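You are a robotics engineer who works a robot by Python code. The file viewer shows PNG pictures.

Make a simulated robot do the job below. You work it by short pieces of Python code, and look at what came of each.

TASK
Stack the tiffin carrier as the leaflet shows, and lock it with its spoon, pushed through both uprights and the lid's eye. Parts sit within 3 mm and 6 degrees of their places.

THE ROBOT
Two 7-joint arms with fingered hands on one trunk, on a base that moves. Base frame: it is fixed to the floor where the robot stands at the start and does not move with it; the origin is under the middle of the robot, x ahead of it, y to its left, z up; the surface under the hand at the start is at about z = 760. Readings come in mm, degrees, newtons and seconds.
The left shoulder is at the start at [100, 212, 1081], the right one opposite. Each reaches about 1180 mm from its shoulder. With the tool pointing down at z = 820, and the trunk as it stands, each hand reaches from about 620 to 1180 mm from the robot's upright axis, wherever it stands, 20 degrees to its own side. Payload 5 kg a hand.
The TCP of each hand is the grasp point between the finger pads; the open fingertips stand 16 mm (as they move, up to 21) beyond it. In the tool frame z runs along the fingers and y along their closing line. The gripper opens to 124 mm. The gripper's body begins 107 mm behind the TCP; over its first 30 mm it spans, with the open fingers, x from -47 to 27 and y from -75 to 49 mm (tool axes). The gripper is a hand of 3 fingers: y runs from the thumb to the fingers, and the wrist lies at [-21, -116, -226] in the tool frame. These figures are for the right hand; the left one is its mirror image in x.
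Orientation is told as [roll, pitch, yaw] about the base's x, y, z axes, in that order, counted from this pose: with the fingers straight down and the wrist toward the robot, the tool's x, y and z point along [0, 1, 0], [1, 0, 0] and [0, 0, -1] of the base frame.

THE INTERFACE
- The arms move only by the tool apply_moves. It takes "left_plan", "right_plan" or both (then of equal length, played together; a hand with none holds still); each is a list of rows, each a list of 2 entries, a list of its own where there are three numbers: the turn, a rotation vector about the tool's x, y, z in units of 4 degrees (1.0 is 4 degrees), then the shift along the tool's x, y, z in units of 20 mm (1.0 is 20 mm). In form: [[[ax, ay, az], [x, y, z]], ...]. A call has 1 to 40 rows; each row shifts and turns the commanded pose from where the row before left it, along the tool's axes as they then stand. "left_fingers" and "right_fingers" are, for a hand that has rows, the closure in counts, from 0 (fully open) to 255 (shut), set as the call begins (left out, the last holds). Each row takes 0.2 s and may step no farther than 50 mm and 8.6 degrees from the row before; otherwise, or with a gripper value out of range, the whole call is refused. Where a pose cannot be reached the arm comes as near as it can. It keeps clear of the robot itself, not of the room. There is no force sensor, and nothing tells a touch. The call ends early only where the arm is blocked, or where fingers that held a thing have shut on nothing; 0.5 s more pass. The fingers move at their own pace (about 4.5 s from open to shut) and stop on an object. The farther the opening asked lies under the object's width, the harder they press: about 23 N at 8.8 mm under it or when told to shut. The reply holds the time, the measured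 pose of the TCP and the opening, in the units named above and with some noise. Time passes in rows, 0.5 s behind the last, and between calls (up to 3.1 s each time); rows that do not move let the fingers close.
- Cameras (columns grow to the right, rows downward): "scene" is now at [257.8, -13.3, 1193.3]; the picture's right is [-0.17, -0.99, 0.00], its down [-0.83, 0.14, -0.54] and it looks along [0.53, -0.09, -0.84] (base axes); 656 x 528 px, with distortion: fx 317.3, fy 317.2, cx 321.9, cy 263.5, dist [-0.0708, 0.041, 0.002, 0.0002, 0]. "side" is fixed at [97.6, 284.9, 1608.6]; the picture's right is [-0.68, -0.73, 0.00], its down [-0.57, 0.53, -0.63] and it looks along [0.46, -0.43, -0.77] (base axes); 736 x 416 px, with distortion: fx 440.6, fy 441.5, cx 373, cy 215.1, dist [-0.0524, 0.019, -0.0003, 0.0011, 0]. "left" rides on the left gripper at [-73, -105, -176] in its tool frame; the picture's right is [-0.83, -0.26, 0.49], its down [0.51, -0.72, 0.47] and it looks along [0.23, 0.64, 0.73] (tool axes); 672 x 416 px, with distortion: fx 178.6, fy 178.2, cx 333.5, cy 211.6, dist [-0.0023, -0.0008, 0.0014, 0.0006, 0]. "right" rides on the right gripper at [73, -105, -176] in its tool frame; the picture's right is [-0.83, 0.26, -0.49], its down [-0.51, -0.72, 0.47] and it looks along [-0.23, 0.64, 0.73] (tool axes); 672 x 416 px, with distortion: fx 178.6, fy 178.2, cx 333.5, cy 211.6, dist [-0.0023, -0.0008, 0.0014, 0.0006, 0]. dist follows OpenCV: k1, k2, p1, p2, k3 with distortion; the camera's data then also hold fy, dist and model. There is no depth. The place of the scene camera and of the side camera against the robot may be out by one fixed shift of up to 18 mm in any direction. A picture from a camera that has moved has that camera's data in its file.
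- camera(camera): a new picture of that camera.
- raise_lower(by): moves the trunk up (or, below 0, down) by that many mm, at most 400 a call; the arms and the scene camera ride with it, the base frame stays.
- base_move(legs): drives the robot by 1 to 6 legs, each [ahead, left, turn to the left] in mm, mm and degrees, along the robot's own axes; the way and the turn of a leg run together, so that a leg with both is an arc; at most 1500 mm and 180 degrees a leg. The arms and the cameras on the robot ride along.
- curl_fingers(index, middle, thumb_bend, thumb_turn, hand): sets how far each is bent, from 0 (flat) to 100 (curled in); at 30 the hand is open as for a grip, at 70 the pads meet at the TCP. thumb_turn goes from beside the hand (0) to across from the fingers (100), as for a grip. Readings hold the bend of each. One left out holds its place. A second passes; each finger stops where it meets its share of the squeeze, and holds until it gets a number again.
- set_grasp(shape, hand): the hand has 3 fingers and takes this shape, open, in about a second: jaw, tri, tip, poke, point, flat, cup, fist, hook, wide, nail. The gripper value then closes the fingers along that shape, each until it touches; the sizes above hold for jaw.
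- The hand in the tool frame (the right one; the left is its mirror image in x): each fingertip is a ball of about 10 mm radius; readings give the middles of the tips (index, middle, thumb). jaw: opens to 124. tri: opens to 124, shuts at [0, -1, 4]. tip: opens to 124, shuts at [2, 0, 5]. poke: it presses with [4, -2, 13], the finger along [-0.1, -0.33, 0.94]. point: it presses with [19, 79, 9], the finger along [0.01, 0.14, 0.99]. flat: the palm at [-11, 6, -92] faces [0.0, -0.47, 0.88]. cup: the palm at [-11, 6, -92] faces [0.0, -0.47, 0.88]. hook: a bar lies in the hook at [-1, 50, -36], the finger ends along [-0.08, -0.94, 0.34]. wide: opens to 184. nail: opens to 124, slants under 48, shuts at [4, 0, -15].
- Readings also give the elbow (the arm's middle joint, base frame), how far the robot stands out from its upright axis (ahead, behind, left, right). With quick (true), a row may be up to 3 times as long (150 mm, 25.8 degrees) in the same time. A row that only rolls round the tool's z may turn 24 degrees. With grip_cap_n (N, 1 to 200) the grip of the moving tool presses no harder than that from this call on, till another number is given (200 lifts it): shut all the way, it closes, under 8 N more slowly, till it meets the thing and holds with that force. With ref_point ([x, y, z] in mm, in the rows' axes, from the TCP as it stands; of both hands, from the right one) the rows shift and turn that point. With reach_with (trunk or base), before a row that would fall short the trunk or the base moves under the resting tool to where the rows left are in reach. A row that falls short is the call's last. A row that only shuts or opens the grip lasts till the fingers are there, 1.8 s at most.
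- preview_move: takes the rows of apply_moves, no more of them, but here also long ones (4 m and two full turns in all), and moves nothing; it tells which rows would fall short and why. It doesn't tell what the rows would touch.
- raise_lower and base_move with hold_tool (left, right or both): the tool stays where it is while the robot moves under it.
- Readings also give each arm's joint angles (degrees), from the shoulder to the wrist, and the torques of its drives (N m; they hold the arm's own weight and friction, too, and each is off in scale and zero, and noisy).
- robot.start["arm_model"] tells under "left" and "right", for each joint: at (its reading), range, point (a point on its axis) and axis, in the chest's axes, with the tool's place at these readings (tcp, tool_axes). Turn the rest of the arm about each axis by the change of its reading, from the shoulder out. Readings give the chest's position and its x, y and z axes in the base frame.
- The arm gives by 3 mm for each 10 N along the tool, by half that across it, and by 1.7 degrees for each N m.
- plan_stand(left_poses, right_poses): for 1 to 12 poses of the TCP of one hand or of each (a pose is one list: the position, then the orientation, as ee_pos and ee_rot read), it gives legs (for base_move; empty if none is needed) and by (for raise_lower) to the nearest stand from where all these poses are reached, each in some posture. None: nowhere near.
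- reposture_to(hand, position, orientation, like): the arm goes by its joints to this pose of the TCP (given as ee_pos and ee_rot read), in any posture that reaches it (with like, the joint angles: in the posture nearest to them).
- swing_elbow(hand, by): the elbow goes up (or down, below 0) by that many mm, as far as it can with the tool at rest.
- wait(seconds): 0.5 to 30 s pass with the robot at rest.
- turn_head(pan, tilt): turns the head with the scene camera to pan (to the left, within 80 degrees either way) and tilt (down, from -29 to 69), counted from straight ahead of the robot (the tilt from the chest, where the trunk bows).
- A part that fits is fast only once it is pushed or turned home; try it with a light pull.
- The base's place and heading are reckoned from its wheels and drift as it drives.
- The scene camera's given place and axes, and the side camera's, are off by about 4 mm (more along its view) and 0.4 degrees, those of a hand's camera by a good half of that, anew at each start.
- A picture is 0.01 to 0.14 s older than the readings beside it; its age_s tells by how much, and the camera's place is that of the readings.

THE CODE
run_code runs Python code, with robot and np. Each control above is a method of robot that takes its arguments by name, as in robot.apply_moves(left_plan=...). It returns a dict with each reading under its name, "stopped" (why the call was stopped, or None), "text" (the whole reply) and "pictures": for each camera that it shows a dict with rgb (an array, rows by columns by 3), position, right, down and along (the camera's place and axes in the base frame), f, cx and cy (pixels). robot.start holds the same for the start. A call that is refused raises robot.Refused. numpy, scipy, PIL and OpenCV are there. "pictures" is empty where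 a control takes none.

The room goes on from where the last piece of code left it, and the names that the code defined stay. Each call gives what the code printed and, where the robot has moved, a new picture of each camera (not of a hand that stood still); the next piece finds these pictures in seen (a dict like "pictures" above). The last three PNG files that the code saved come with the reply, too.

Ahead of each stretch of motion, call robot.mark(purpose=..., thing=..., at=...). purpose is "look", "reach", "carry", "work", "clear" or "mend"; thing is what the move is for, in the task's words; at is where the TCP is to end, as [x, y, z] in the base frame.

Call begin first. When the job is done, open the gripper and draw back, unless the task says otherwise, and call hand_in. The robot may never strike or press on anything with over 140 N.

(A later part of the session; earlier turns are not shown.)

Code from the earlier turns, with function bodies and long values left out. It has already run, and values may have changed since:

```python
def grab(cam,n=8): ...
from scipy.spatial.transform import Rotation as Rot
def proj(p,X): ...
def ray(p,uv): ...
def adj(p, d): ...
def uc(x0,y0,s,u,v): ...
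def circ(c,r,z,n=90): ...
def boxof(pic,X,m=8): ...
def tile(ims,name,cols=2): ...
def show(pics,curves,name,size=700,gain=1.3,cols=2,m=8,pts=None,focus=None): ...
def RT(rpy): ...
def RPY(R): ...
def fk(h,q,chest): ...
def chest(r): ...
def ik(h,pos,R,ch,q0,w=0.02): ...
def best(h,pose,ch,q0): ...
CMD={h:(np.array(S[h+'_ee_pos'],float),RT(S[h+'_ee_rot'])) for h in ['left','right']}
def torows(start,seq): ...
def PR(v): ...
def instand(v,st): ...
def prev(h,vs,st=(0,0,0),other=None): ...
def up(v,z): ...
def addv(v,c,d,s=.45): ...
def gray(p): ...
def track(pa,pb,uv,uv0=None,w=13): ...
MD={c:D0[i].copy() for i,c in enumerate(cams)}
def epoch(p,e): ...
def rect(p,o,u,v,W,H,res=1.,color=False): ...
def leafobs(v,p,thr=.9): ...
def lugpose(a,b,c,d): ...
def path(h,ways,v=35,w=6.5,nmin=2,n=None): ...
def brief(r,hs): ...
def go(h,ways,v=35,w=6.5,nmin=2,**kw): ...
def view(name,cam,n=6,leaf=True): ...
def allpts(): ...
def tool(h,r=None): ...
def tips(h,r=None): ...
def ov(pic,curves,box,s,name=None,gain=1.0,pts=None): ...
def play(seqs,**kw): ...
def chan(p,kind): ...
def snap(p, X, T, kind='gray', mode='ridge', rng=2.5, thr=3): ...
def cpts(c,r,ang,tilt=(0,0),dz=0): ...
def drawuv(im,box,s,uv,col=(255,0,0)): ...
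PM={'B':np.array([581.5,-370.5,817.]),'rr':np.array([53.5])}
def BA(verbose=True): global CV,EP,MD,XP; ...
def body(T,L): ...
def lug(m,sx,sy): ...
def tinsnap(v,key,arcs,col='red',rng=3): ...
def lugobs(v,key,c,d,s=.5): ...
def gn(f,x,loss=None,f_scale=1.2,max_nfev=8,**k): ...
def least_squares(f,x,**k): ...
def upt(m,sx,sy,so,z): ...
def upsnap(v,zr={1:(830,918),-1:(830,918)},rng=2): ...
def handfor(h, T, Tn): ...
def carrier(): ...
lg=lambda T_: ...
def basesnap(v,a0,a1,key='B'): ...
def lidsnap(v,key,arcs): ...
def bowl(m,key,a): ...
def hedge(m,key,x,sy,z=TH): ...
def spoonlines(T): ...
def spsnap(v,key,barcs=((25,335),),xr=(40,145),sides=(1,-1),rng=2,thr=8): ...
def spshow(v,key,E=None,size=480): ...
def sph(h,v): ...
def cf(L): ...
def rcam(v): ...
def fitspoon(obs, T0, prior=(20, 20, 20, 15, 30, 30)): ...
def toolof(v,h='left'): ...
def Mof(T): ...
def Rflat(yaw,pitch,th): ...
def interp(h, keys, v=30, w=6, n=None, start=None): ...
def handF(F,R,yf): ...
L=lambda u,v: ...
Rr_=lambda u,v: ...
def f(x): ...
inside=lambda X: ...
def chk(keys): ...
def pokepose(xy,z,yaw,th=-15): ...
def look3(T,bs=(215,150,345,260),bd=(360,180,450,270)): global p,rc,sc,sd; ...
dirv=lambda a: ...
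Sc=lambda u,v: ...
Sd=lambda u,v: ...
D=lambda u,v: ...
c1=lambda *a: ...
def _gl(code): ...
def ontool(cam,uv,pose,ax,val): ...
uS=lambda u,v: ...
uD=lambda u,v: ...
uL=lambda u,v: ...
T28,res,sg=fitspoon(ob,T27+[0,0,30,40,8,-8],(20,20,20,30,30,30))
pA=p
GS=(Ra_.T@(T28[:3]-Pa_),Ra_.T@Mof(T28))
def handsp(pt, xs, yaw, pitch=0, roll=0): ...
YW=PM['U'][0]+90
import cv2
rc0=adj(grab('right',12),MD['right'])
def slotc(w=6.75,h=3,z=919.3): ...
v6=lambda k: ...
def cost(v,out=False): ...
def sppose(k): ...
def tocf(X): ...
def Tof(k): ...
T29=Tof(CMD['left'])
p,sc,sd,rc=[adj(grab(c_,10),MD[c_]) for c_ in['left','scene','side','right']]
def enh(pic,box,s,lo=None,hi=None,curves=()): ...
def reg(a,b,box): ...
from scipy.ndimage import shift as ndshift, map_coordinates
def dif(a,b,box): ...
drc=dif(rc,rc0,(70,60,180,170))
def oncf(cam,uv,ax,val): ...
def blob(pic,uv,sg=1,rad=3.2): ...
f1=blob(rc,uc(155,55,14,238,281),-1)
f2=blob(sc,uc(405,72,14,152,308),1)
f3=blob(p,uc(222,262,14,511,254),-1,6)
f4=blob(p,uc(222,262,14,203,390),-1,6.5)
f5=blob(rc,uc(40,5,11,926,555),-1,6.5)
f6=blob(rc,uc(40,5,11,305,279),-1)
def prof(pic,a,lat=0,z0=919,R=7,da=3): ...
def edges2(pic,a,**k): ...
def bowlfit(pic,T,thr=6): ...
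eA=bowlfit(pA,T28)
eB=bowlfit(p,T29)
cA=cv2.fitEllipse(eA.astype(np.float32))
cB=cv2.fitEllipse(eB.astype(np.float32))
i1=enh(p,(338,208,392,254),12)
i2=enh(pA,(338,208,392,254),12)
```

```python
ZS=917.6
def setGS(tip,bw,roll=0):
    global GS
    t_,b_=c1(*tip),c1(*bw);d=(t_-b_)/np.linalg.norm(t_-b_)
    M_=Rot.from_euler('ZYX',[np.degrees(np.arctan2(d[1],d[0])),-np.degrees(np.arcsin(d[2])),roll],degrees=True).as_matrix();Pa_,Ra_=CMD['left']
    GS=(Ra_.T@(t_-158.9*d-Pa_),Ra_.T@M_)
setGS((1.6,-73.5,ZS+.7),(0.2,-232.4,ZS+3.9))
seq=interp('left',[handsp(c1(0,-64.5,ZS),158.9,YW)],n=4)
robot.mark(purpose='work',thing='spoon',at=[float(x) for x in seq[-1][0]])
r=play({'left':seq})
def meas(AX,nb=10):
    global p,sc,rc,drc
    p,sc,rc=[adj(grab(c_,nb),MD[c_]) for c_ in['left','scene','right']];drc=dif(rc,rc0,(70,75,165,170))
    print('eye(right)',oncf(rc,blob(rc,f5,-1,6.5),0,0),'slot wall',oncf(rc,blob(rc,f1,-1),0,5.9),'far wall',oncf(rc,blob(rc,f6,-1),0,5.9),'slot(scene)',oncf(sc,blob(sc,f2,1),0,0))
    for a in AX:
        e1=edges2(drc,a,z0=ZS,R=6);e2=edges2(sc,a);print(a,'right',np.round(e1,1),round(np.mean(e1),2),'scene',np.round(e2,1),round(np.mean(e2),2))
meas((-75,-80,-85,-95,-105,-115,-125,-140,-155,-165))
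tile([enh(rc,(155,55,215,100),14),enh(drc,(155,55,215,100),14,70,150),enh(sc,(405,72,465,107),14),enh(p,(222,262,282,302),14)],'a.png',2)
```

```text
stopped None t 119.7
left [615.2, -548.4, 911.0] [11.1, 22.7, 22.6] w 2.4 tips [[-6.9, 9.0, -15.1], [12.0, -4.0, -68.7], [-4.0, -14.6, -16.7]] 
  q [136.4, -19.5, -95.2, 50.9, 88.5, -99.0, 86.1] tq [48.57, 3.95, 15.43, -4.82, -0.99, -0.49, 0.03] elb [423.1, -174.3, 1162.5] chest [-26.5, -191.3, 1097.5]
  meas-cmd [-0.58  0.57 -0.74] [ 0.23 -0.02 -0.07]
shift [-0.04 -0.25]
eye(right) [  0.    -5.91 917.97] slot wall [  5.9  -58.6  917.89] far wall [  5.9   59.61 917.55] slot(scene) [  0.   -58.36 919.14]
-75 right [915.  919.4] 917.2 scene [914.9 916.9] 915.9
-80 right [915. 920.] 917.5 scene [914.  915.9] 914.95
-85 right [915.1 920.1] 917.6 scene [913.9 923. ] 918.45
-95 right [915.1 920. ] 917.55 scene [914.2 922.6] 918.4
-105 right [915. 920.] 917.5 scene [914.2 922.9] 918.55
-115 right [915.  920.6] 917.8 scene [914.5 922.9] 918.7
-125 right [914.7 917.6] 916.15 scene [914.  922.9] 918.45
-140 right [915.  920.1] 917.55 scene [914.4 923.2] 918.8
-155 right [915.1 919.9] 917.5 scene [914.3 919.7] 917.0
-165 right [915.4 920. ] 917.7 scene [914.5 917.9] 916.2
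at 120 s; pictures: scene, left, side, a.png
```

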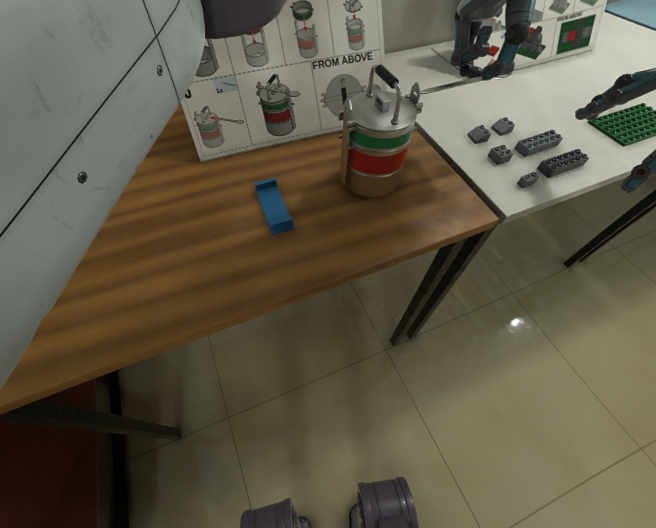

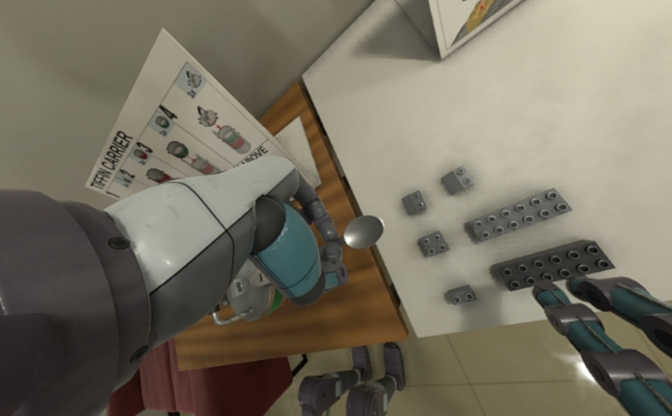

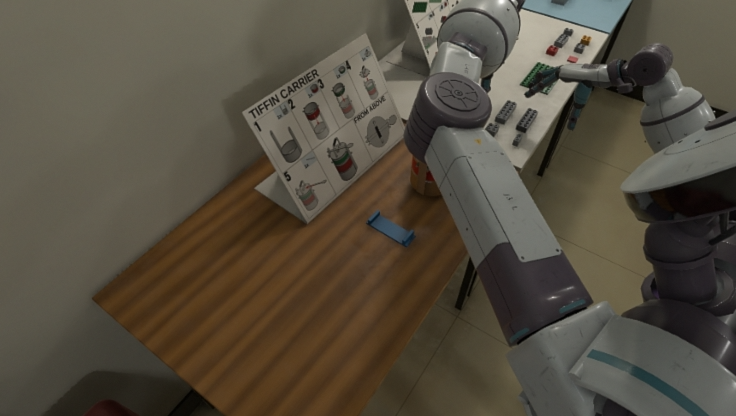

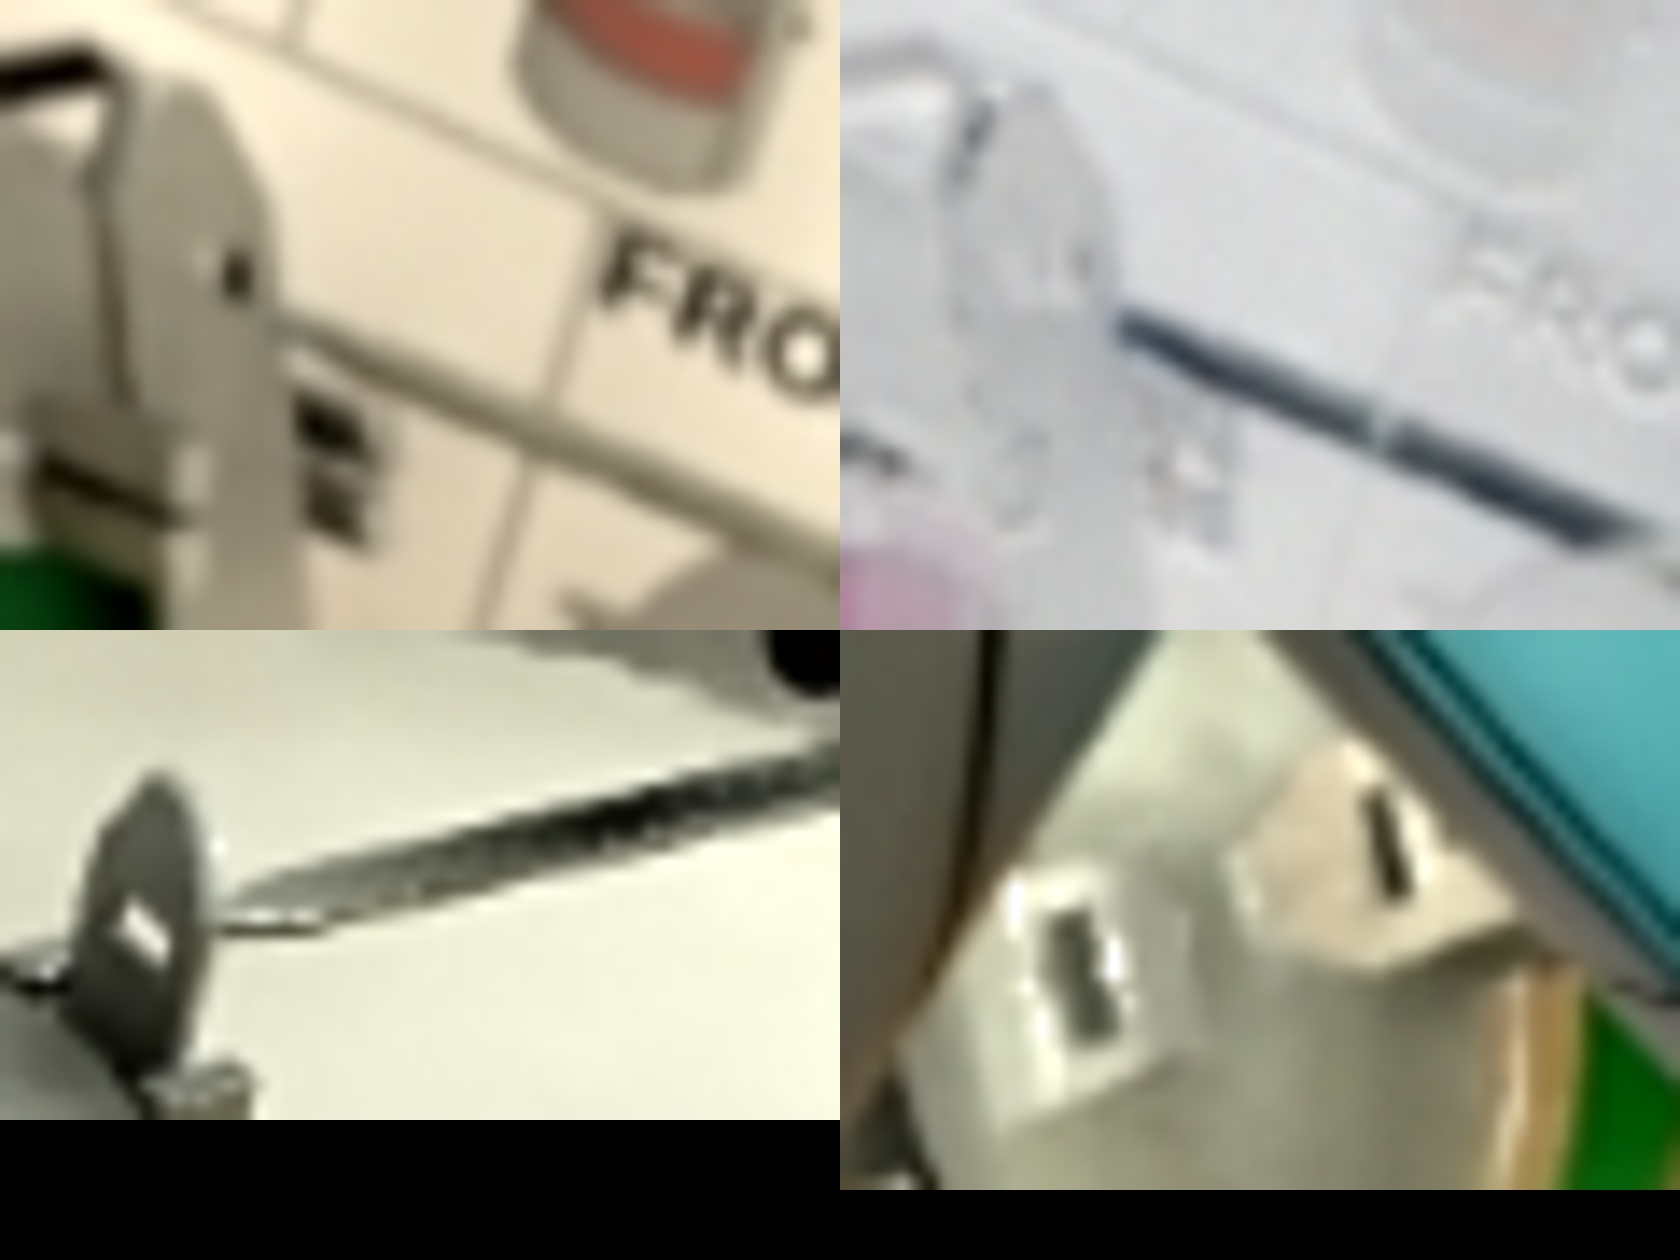

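```python
setGS((-.4,-64.5,ZS-.2),(-.2,-223.4,ZS-.1))
seq=[handsp(c1(0,a,ZS),158.9,YW) for a in (-63,-61,-58.5,-55.5,-52,-49)]
robot.mark(purpose='work',thing='spoon',at=[float(x) for x in seq[-1][0]])
r=play({'left':seq})
meas((-75,-80,-85,-95,-105,-115,-140,-150))
tile([enh(rc,(145,50,205,95),14),enh(drc,(145,50,205,95),14,70,150),enh(sc,(395,75,455,110),14),enh(p,(222,255,282,295),14)],'a.png',2)
```

```text
stopped None t 121.2
left [612.5, -533.3, 910.5] [11.1, 22.6, 22.5] w 2.4 tips [[-6.9, 9.0, -15.1], [12.0, -4.0, -68.7], [-4.0, -14.6, -16.7]] 
  q [136.4, -17.0, -94.8, 55.0, 88.3, -99.2, 87.7] tq [47.86, 4.17, 18.62, -6.34, -0.68, -0.39, 0.18] elb [427.6, -152.0, 1162.5] chest [-26.6, -191.2, 1097.5]
  meas-cmd [-0.22  0.47 -1.37] [ 0.2  -0.12 -0.12]
shift [ 0.21 -0.31]
eye(right) [  0.    -5.98 918.05] slot wall [  5.9 -55.5 915.7] far wall [  5.9   59.68 917.41] slot(scene) [  0.   -56.1  922.83]
-75 right [914.5 920. ] 917.25 scene [913.5 922.4] 917.95
-80 right [914.6 919.7] 917.15 scene [913.7 922.5] 918.1
-85 right [914.6 919.7] 917.15 scene [913.6 922.7] 918.15
-95 right [914.6 919.6] 917.1 scene [914.2 922.4] 918.3
-105 right [914.5 919.8] 917.15 scene [914.1 922.4] 918.25
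-115 right [914.  920.2] 917.1 scene [914.3 922.3] 918.3
-140 right [914.5 919.6] 917.05 scene [914.1 922.5] 918.3
-150 right [914.4 919.5] 916.95 scene [923.5 926. ] 924.75
at 121 s; pictures: scene, left, side, a.png
```

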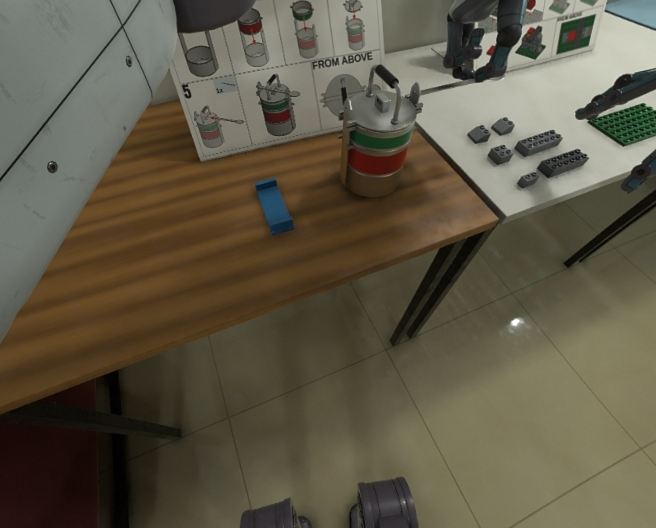

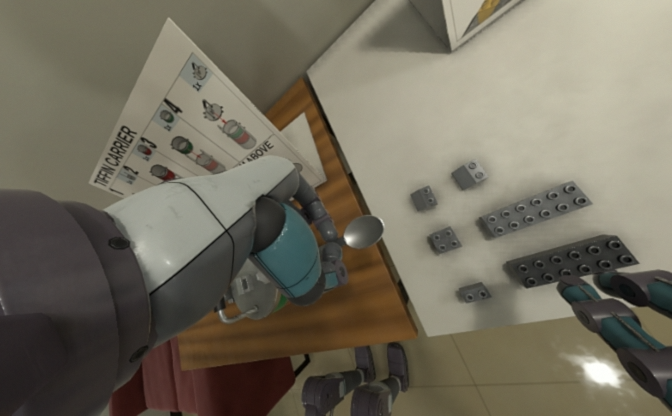

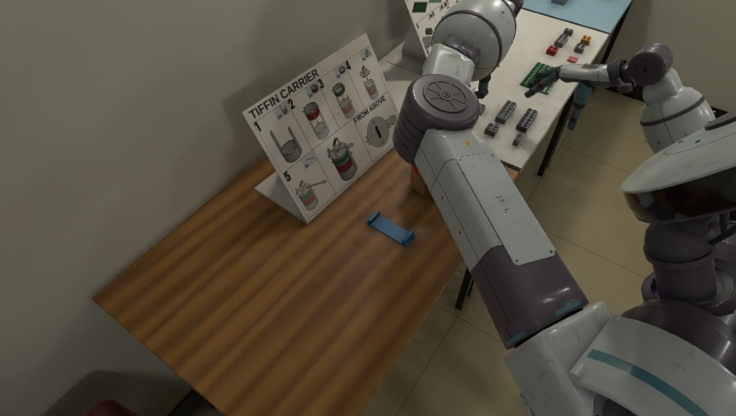

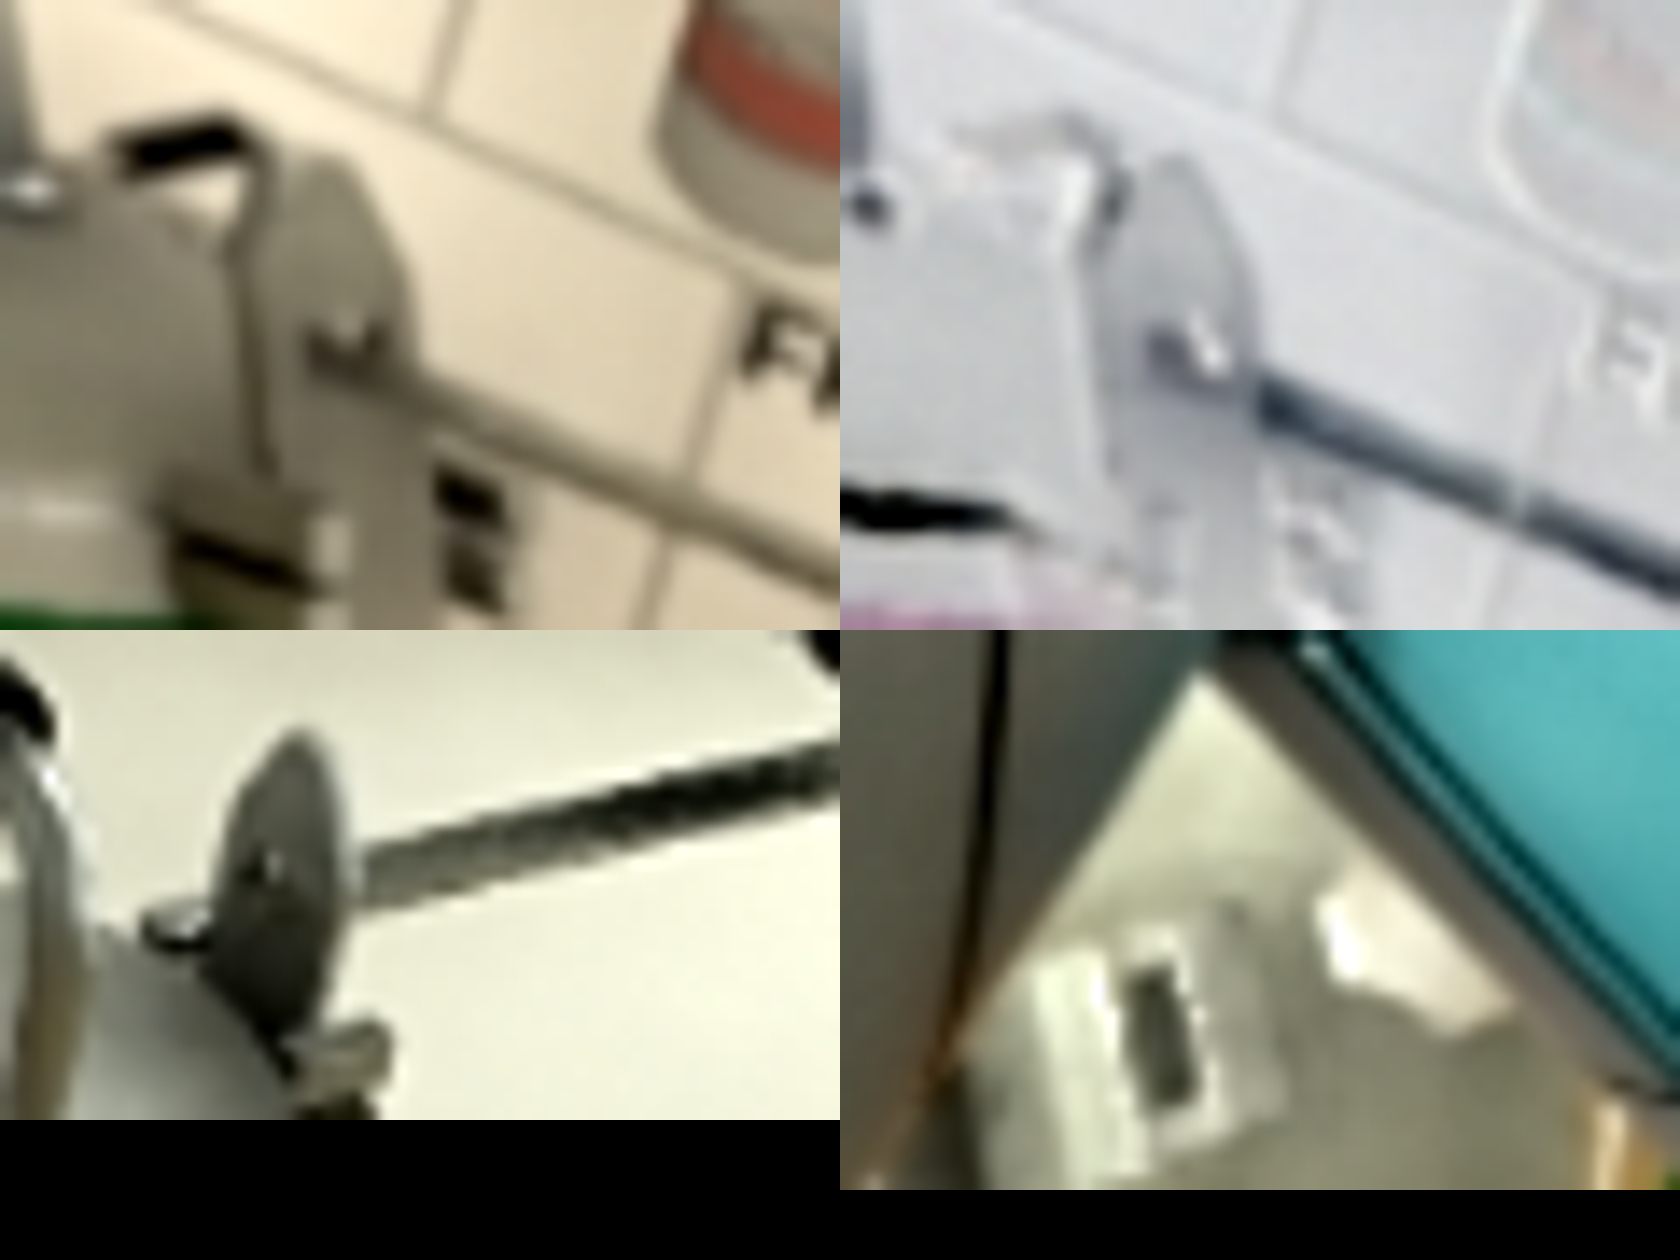

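```python
setGS((-.2,-49,ZS-.7),(0,-207.9,ZS-.8))
seq=[handsp(c1(0,a,ZS),158.9,YW) for a in (-46,-40,-33,-26,-19,-14,-11)]
robot.mark(purpose='work',thing='spoon',at=[float(x) for x in seq[-1][0]])
r=play({'left':seq})
meas((-22,-28,-34,-40,-75,-80,-85,-95,-105,-112))
tile([enh(rc,(115,40,195,90),11),enh(drc,(115,40,195,90),11,70,170),enh(sc,(370,75,450,125),11),enh(p,(222,255,282,295),14)],'a.png',2)
```

```text
stopped None t 123.0
left [603.8, -496.6, 911.9] [11.0, 22.6, 22.5] w 2.4 tips [[-6.9, 9.0, -15.1], [12.0, -4.0, -68.7], [-4.0, -14.6, -16.7]] 
  q [137.2, -11.1, -95.1, 64.1, 89.2, -99.0, 91.0] tq [49.33, 3.05, 20.53, -6.02, -0.72, -0.19, 0.15] elb [444.7, -106.7, 1170.2] chest [-26.6, -191.2, 1097.5]
  meas-cmd [-0.86  0.04 -0.74] [ 0.13 -0.12 -0.03]
shift [ 0.61 -0.22]
eye(right) [  0.    -5.95 918.32] slot wall [  5.9  -54.59 915.98] far wall [  5.9   59.82 917.6 ] slot(scene) [  0.   -42.19 926.68]
-22 right [915.7 917.9] 916.8 scene [919.9 917.9] 918.9
-28 right [921.8 918.3] 920.05 scene [915. 924.] 919.5
-34 right [915.8 917.8] 916.8 scene [913.1 923.9] 918.5
-40 right [915.8 918.3] 917.05 scene [920.7 923.7] 922.2
-75 right [916.2 921.3] 918.75 scene [915.2 924.1] 919.65
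-80 right [916.2 921.5] 918.85 scene [915.7 924.1] 919.9
-85 right [916.4 921.3] 918.85 scene [915.6 924.2] 919.9
-95 right [916.3 921.3] 918.8 scene [917.5 924.1] 920.8
-105 right [916.4 921.4] 918.9 scene [916.  924.3] 920.15
-112 right [916.7 921.4] 919.05 scene [925.8 922.6] 924.2
at 123 s; pictures: scene, left, side, a.png
```

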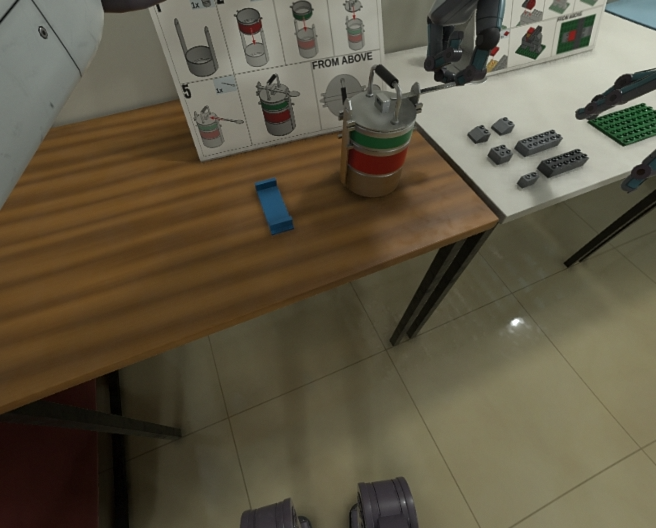

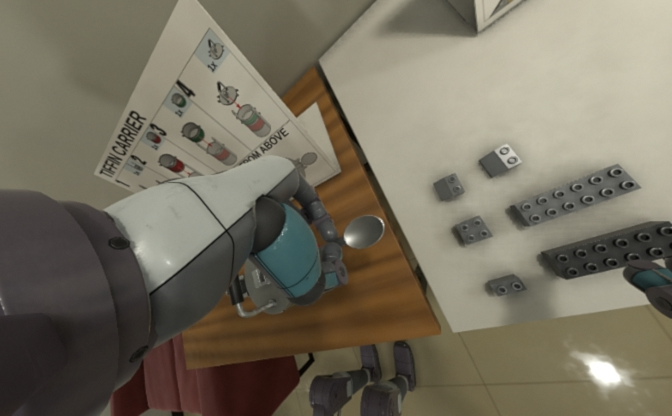

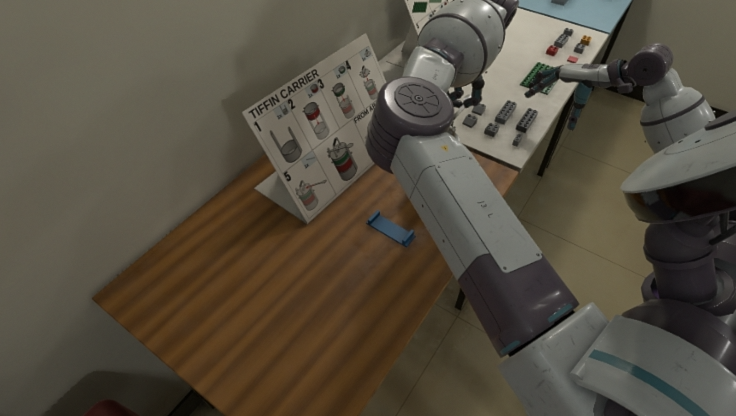

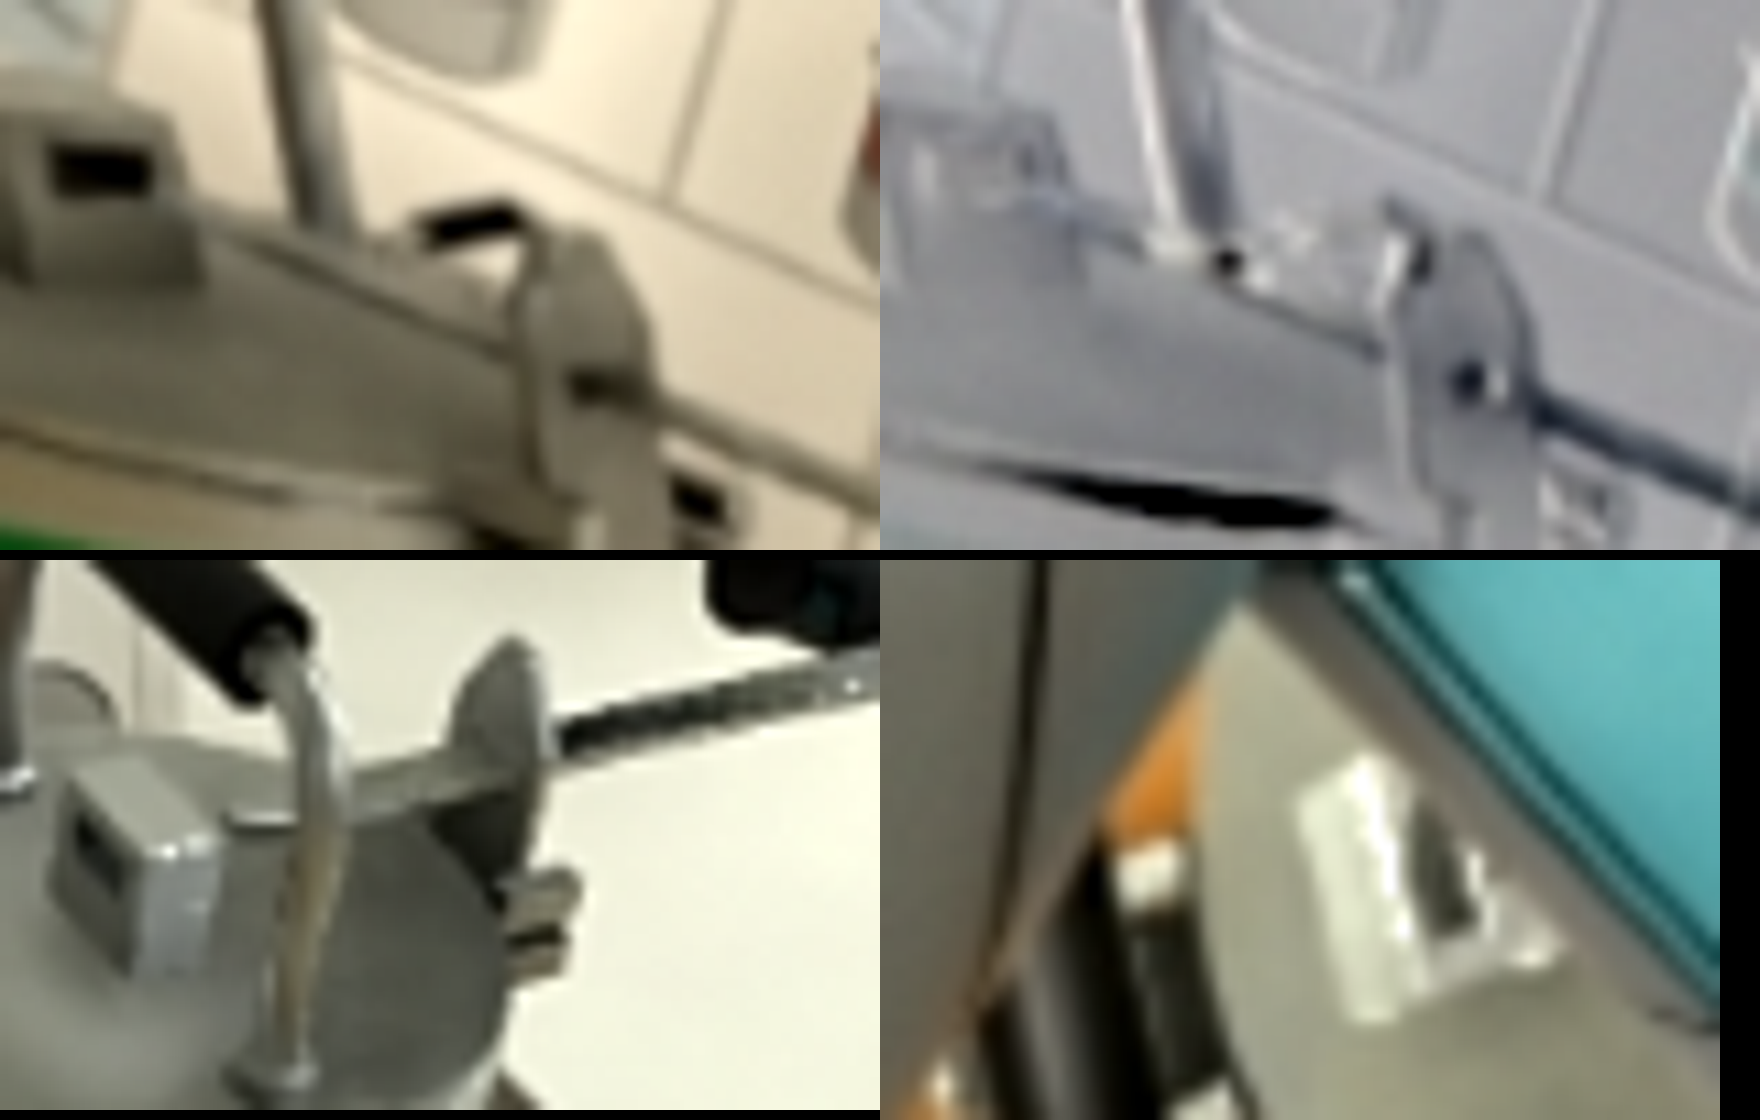

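```python
setGS((0,-11,ZS+.4),(0,-169.9,ZS+.7))
seq=[handsp(c1(0,a,ZS),158.9,YW) for a in (-9.5,-7.5,-5,-2,2,7,12,15)]
robot.mark(purpose='work',thing='spoon',at=[float(x) for x in seq[-1][0]])
r=play({'left':seq})
meas((-22,-28,-34,-40,-75,-80,-85))
eB=bowlfit(p,Tof(CMD['left']));print(cv2.fitEllipse(eB.astype(np.float32)))
tile([enh(rc,(45,10,235,120),5),enh(sc,(335,60,460,135),7),enh(p,(222,200,400,330),5)],'a.png',2)
```

```text
stopped None t 124.9
left [598.9, -469.8, 910.9] [11.0, 22.6, 22.5] w 2.4 tips [[-6.9, 9.0, -15.1], [12.0, -4.0, -68.7], [-4.0, -14.6, -16.7]] 
  q [137.0, -7.4, -94.6, 69.6, 88.9, -99.2, 92.8] tq [48.73, 2.83, 21.66, -5.53, -0.94, -0.17, 0.02] elb [451.0, -76.3, 1169.2] chest [-26.6, -191.2, 1097.5]
  meas-cmd [-0.21  1.42 -1.12] [ 0.02 -0.1  -0.07]
shift [ 0.65 -0.34]
eye(right) [  0.    -4.78 918.19] slot wall [  5.9  -55.76 916.83] far wall [  5.9   59.78 917.72] slot(scene) [  0.   -70.21 926.99]
-22 right [919.2 916.8] 918.0 scene [919.1 922.7] 920.9
-28 right [918.1 915.6] 916.85 scene [916.6 922.9] 919.75
-34 right [922.8 920.7] 921.75 scene [917.  923.2] 920.1
-40 right [914.7 917.1] 915.9 scene [916.7 922.8] 919.75
-75 right [915.  920.3] 917.65 scene [914.5 923.1] 918.8
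-80 right [915. 920.] 917.5 scene [914.2 923.1] 918.65
-85 right [915.1 920.1] 917.6 scene [924.9 922.6] 923.75
((362.25836181640625, 231.74313354492188), (30.133342742919922, 41.778289794921875), 65.75175476074219)
at 125 s; pictures: scene, left, side, a.png
```

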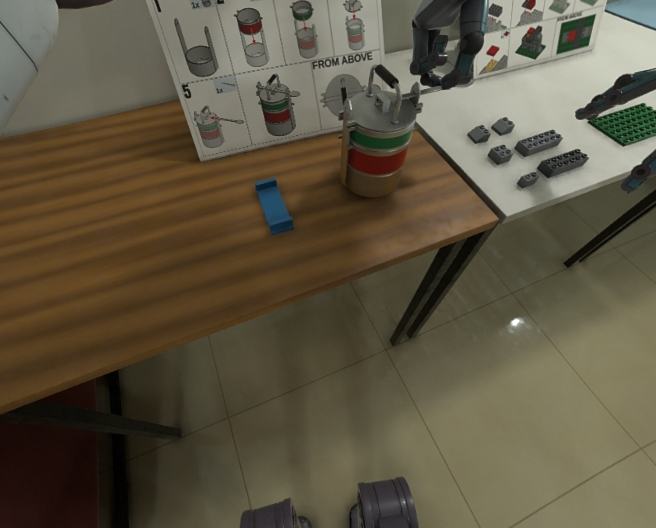

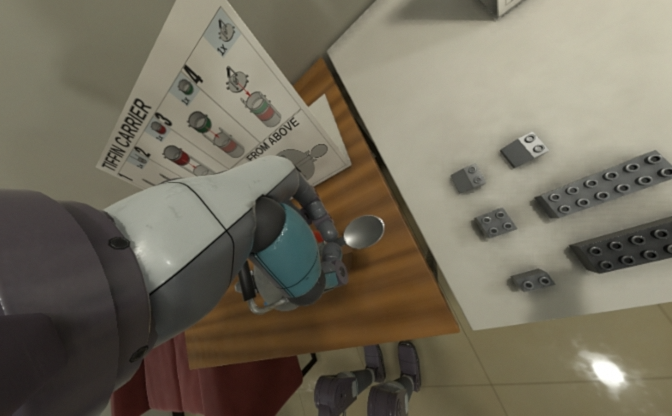

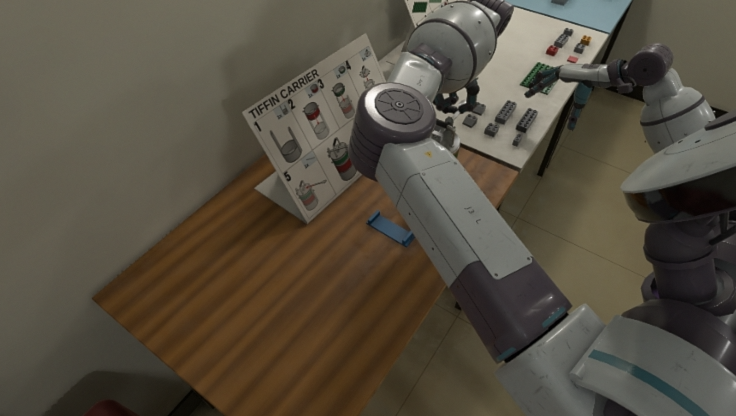

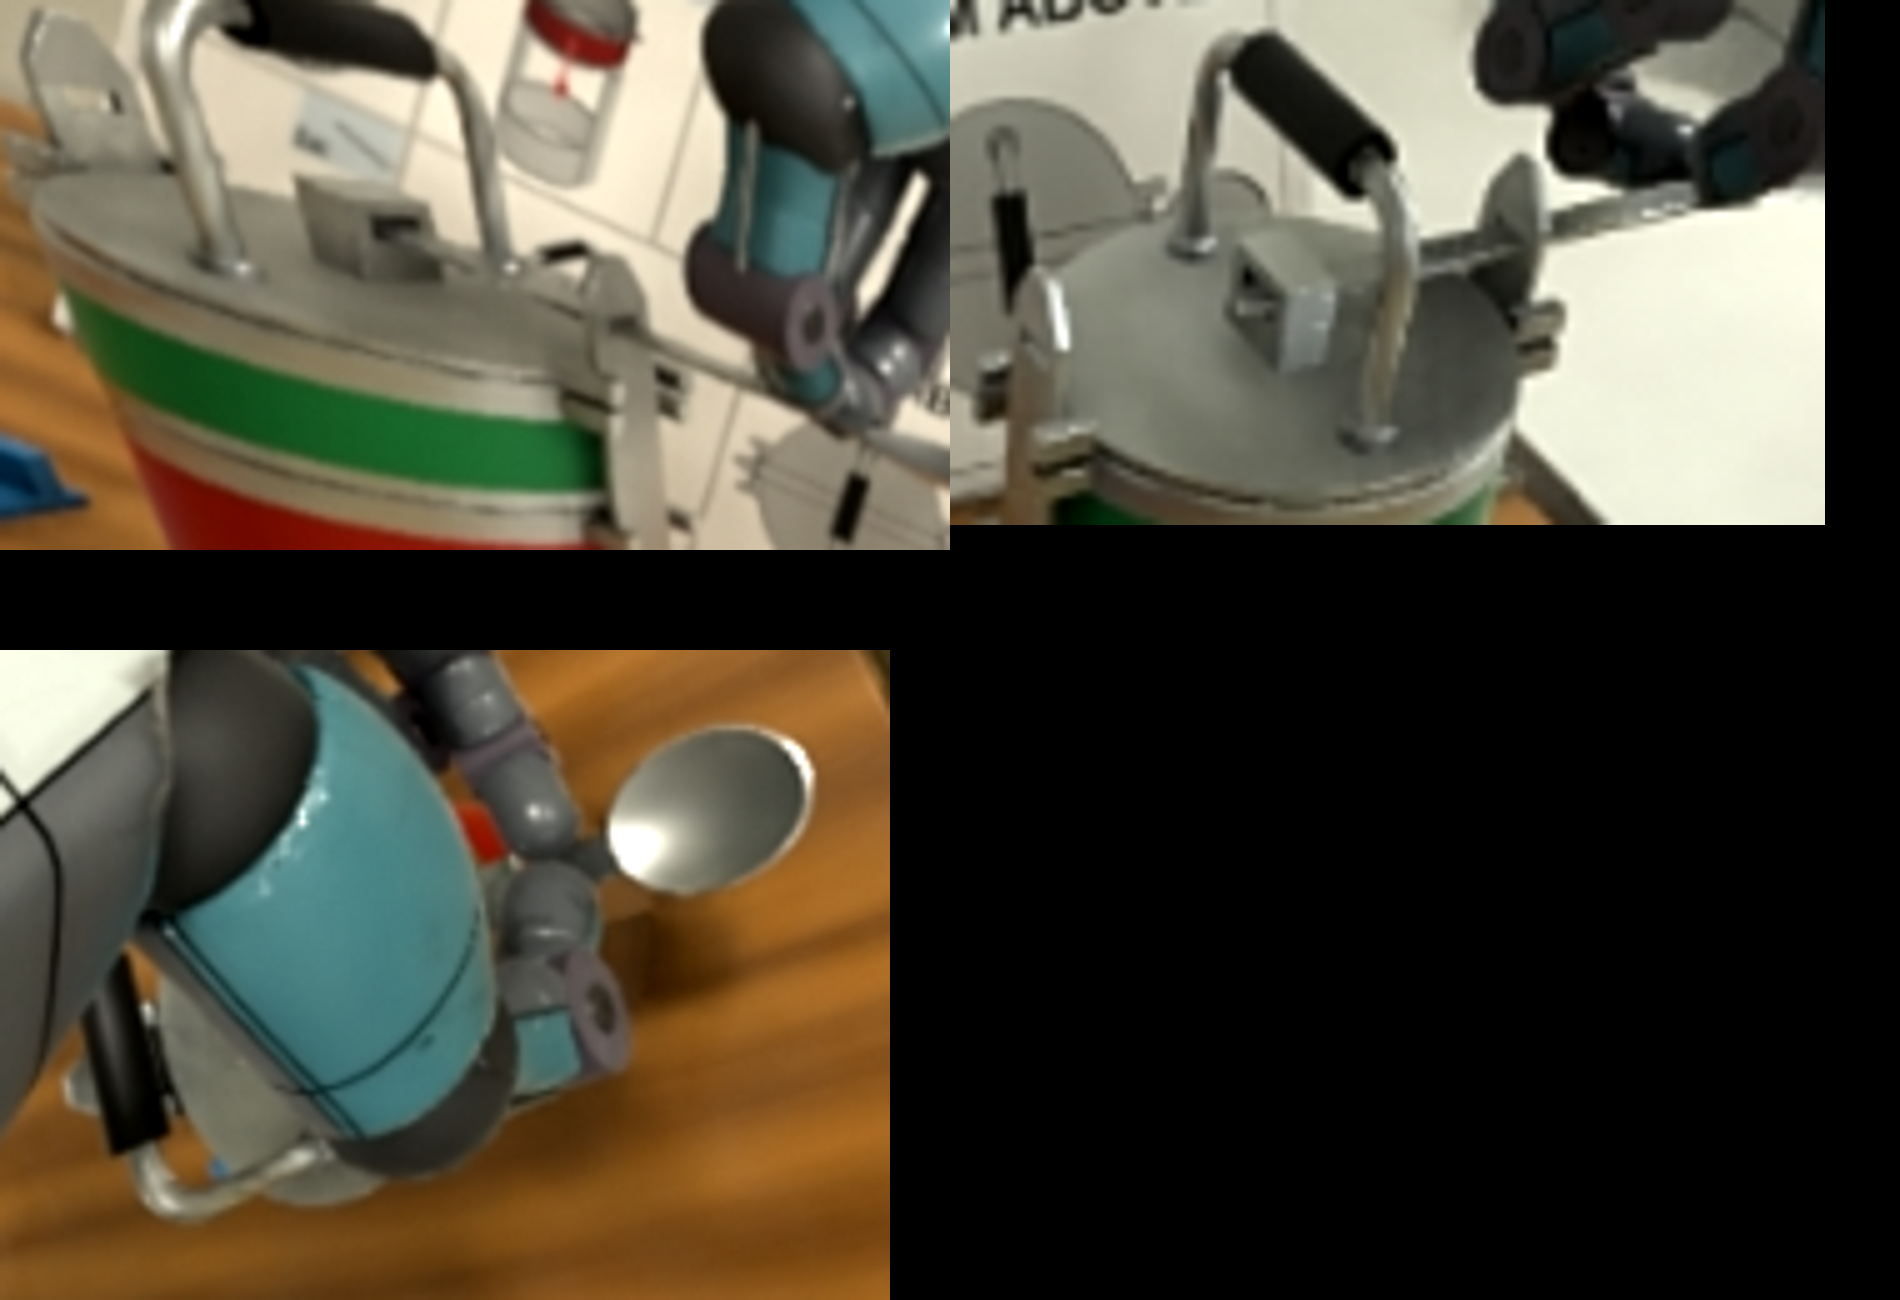

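```python
Pa_,Ra_=CMD['left']
HP={'idx':[-6.9,9,-15.1],'thumb':[-4,-14.6,-16.7],'idxDIP':[-4,30,-24],'idxPIP':[-3,49,-43],'thIP':[-2,-40,-29],'midPIP':[14,40,-40],'midDIP':[13,0,-45],'midtip':[12,-4,-68.7],'palm':[37,0,-110],'thumbbase':[25,-50,-85]}
for k_,v_ in HP.items(): print(k_,tocf(Pa_+Ra_@v_)[0].round(1))
print(tocf(Pa_), [tocf(Pa_+Ra_[:,i])[0]-tocf(Pa_)[0] for i in range(3)])
pts=np.array([Pa_+Ra_@v_ for v_ in HP.values()])
tile([ov(rc,spoonlines(Tof(CMD['left'])),(80,10,250,125),5,None,1.6,pts),ov(sc,spoonlines(Tof(CMD['left'])),(360,30,490,125),7,None,1.5,pts)],'a.png',2)
```

```text
idx [  13.8 -108.6  921. ]
thumb [  -7.3 -109.8  932.1]
idxDIP [  36.2 -103.4  921.5]
idxPIP [  61.1 -101.5  931.5]
thIP [ -25.5 -113.5  953.4]
midPIP [ 49.9 -86.  935.3]
midDIP [ 15.7 -94.2 955.1]
midtip [ 21.9 -98.6 977.9]
palm [  39.7  -78.5 1018.1]
thumbbase [ -14.6  -95.4 1012.7]
[[  -1.23 -101.49  912.02]] [array([-0.1 ,  0.98,  0.18]), array([ 0.91,  0.16, -0.39]), array([-0.41,  0.12, -0.91])]
at 125 s; pictures: a.png
```

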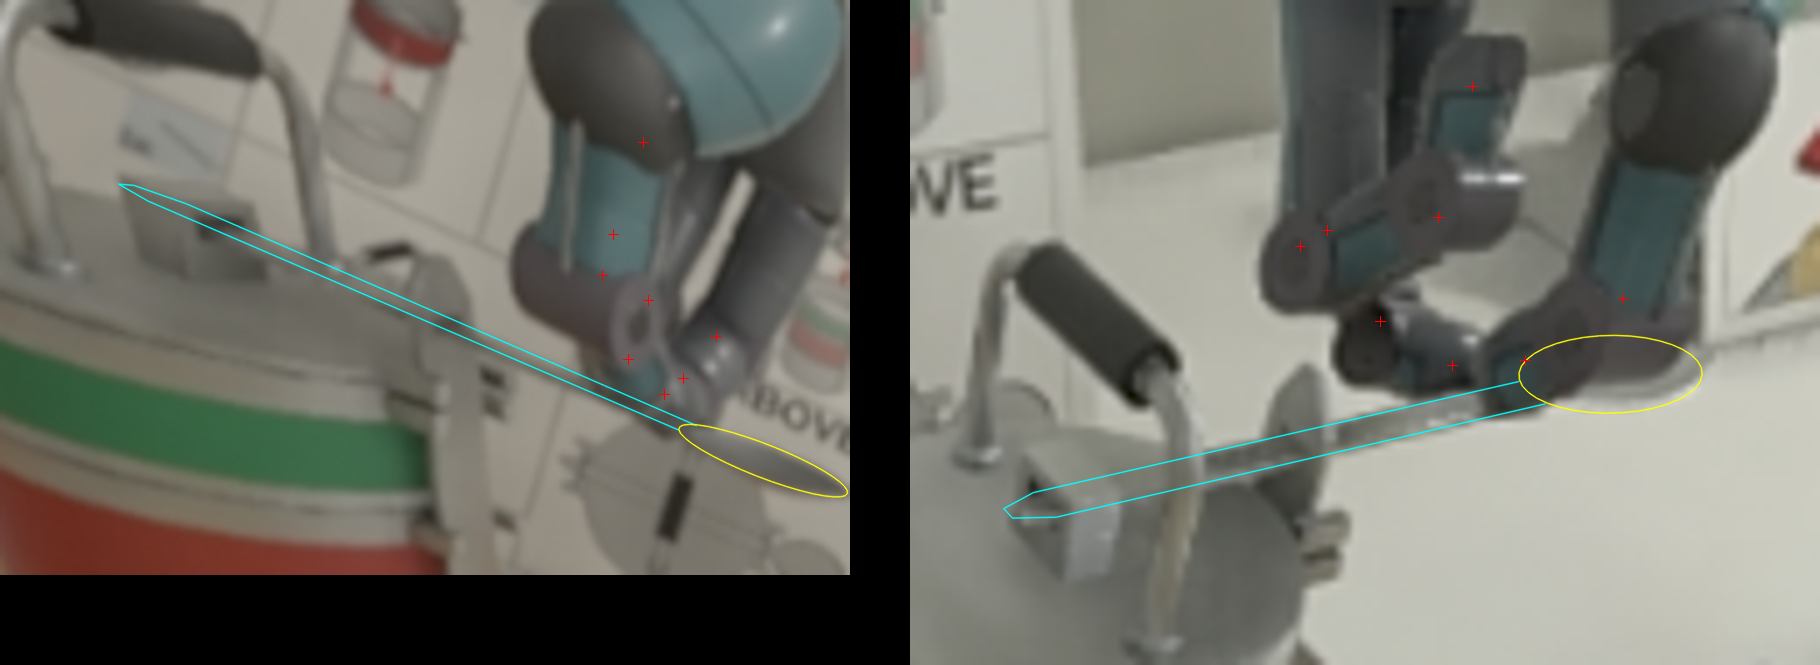

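```python
setGS((0,15,ZS-.3),(0,-143.9,ZS-.3))
seq=[handsp(c1(0,a,ZS),158.9,YW) for a in (18,24,31,38,44,47.5,49)]
robot.mark(purpose='work',thing='spoon',at=[float(x) for x in seq[-1][0]])
r=play({'left':seq})
meas((20,26,32,38))
Pa_,Ra_=CMD['left'];print(tocf(Pa_+np.array(r['left_fingertips'])@Ra_.T))
tile([enh(rc,(45,10,235,120),5),enh(sc,(335,60,460,135),7),enh(rc,(45,10,105,50),15),enh(drc,(45,10,105,50),15,80,180)],'a.png',2)
```

```text
stopped None t 126.6
left [591.3, -436.9, 911.5] [11.1, 22.7, 22.6] w 2.4 tips [[-6.9, 9.0, -15.1], [12.0, -4.0, -68.7], [-4.0, -14.6, -16.7]] 
  q [137.6, -3.0, -95.1, 75.8, 89.6, -98.9, 94.5] tq [49.32, 2.36, 22.26, -4.75, -0.67, -0.57, -0.12] elb [460.0, -41.1, 1177.2] chest [-26.8, -191.4, 1097.7]
  meas-cmd [-0.56  1.11 -0.82] [ 0.12 -0.    0.03]
shift [ 0.52 -0.3 ]
eye(right) [  0.   -3.8 917.7] slot wall [  5.9  -60.14 917.03] far wall [  5.9   60.08 917.49] slot(scene) [  0.   -58.78 934.8 ]
20 right [915.4 920.5] 917.95 scene [919.  915.2] 917.1
26 right [915.3 920.5] 917.9 scene [919.7 916.1] 917.9
32 right [915.1 920.3] 917.7 scene [920.5 915.8] 918.15
38 right [916.7 921.8] 919.25 scene [918.6 915.5] 917.05
[[ 13.79 -74.58 921.31]
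 [ 21.86 -64.64 978.19]
 [ -7.28 -75.81 932.38]]
at 127 s; pictures: scene, left, side, a.png
```

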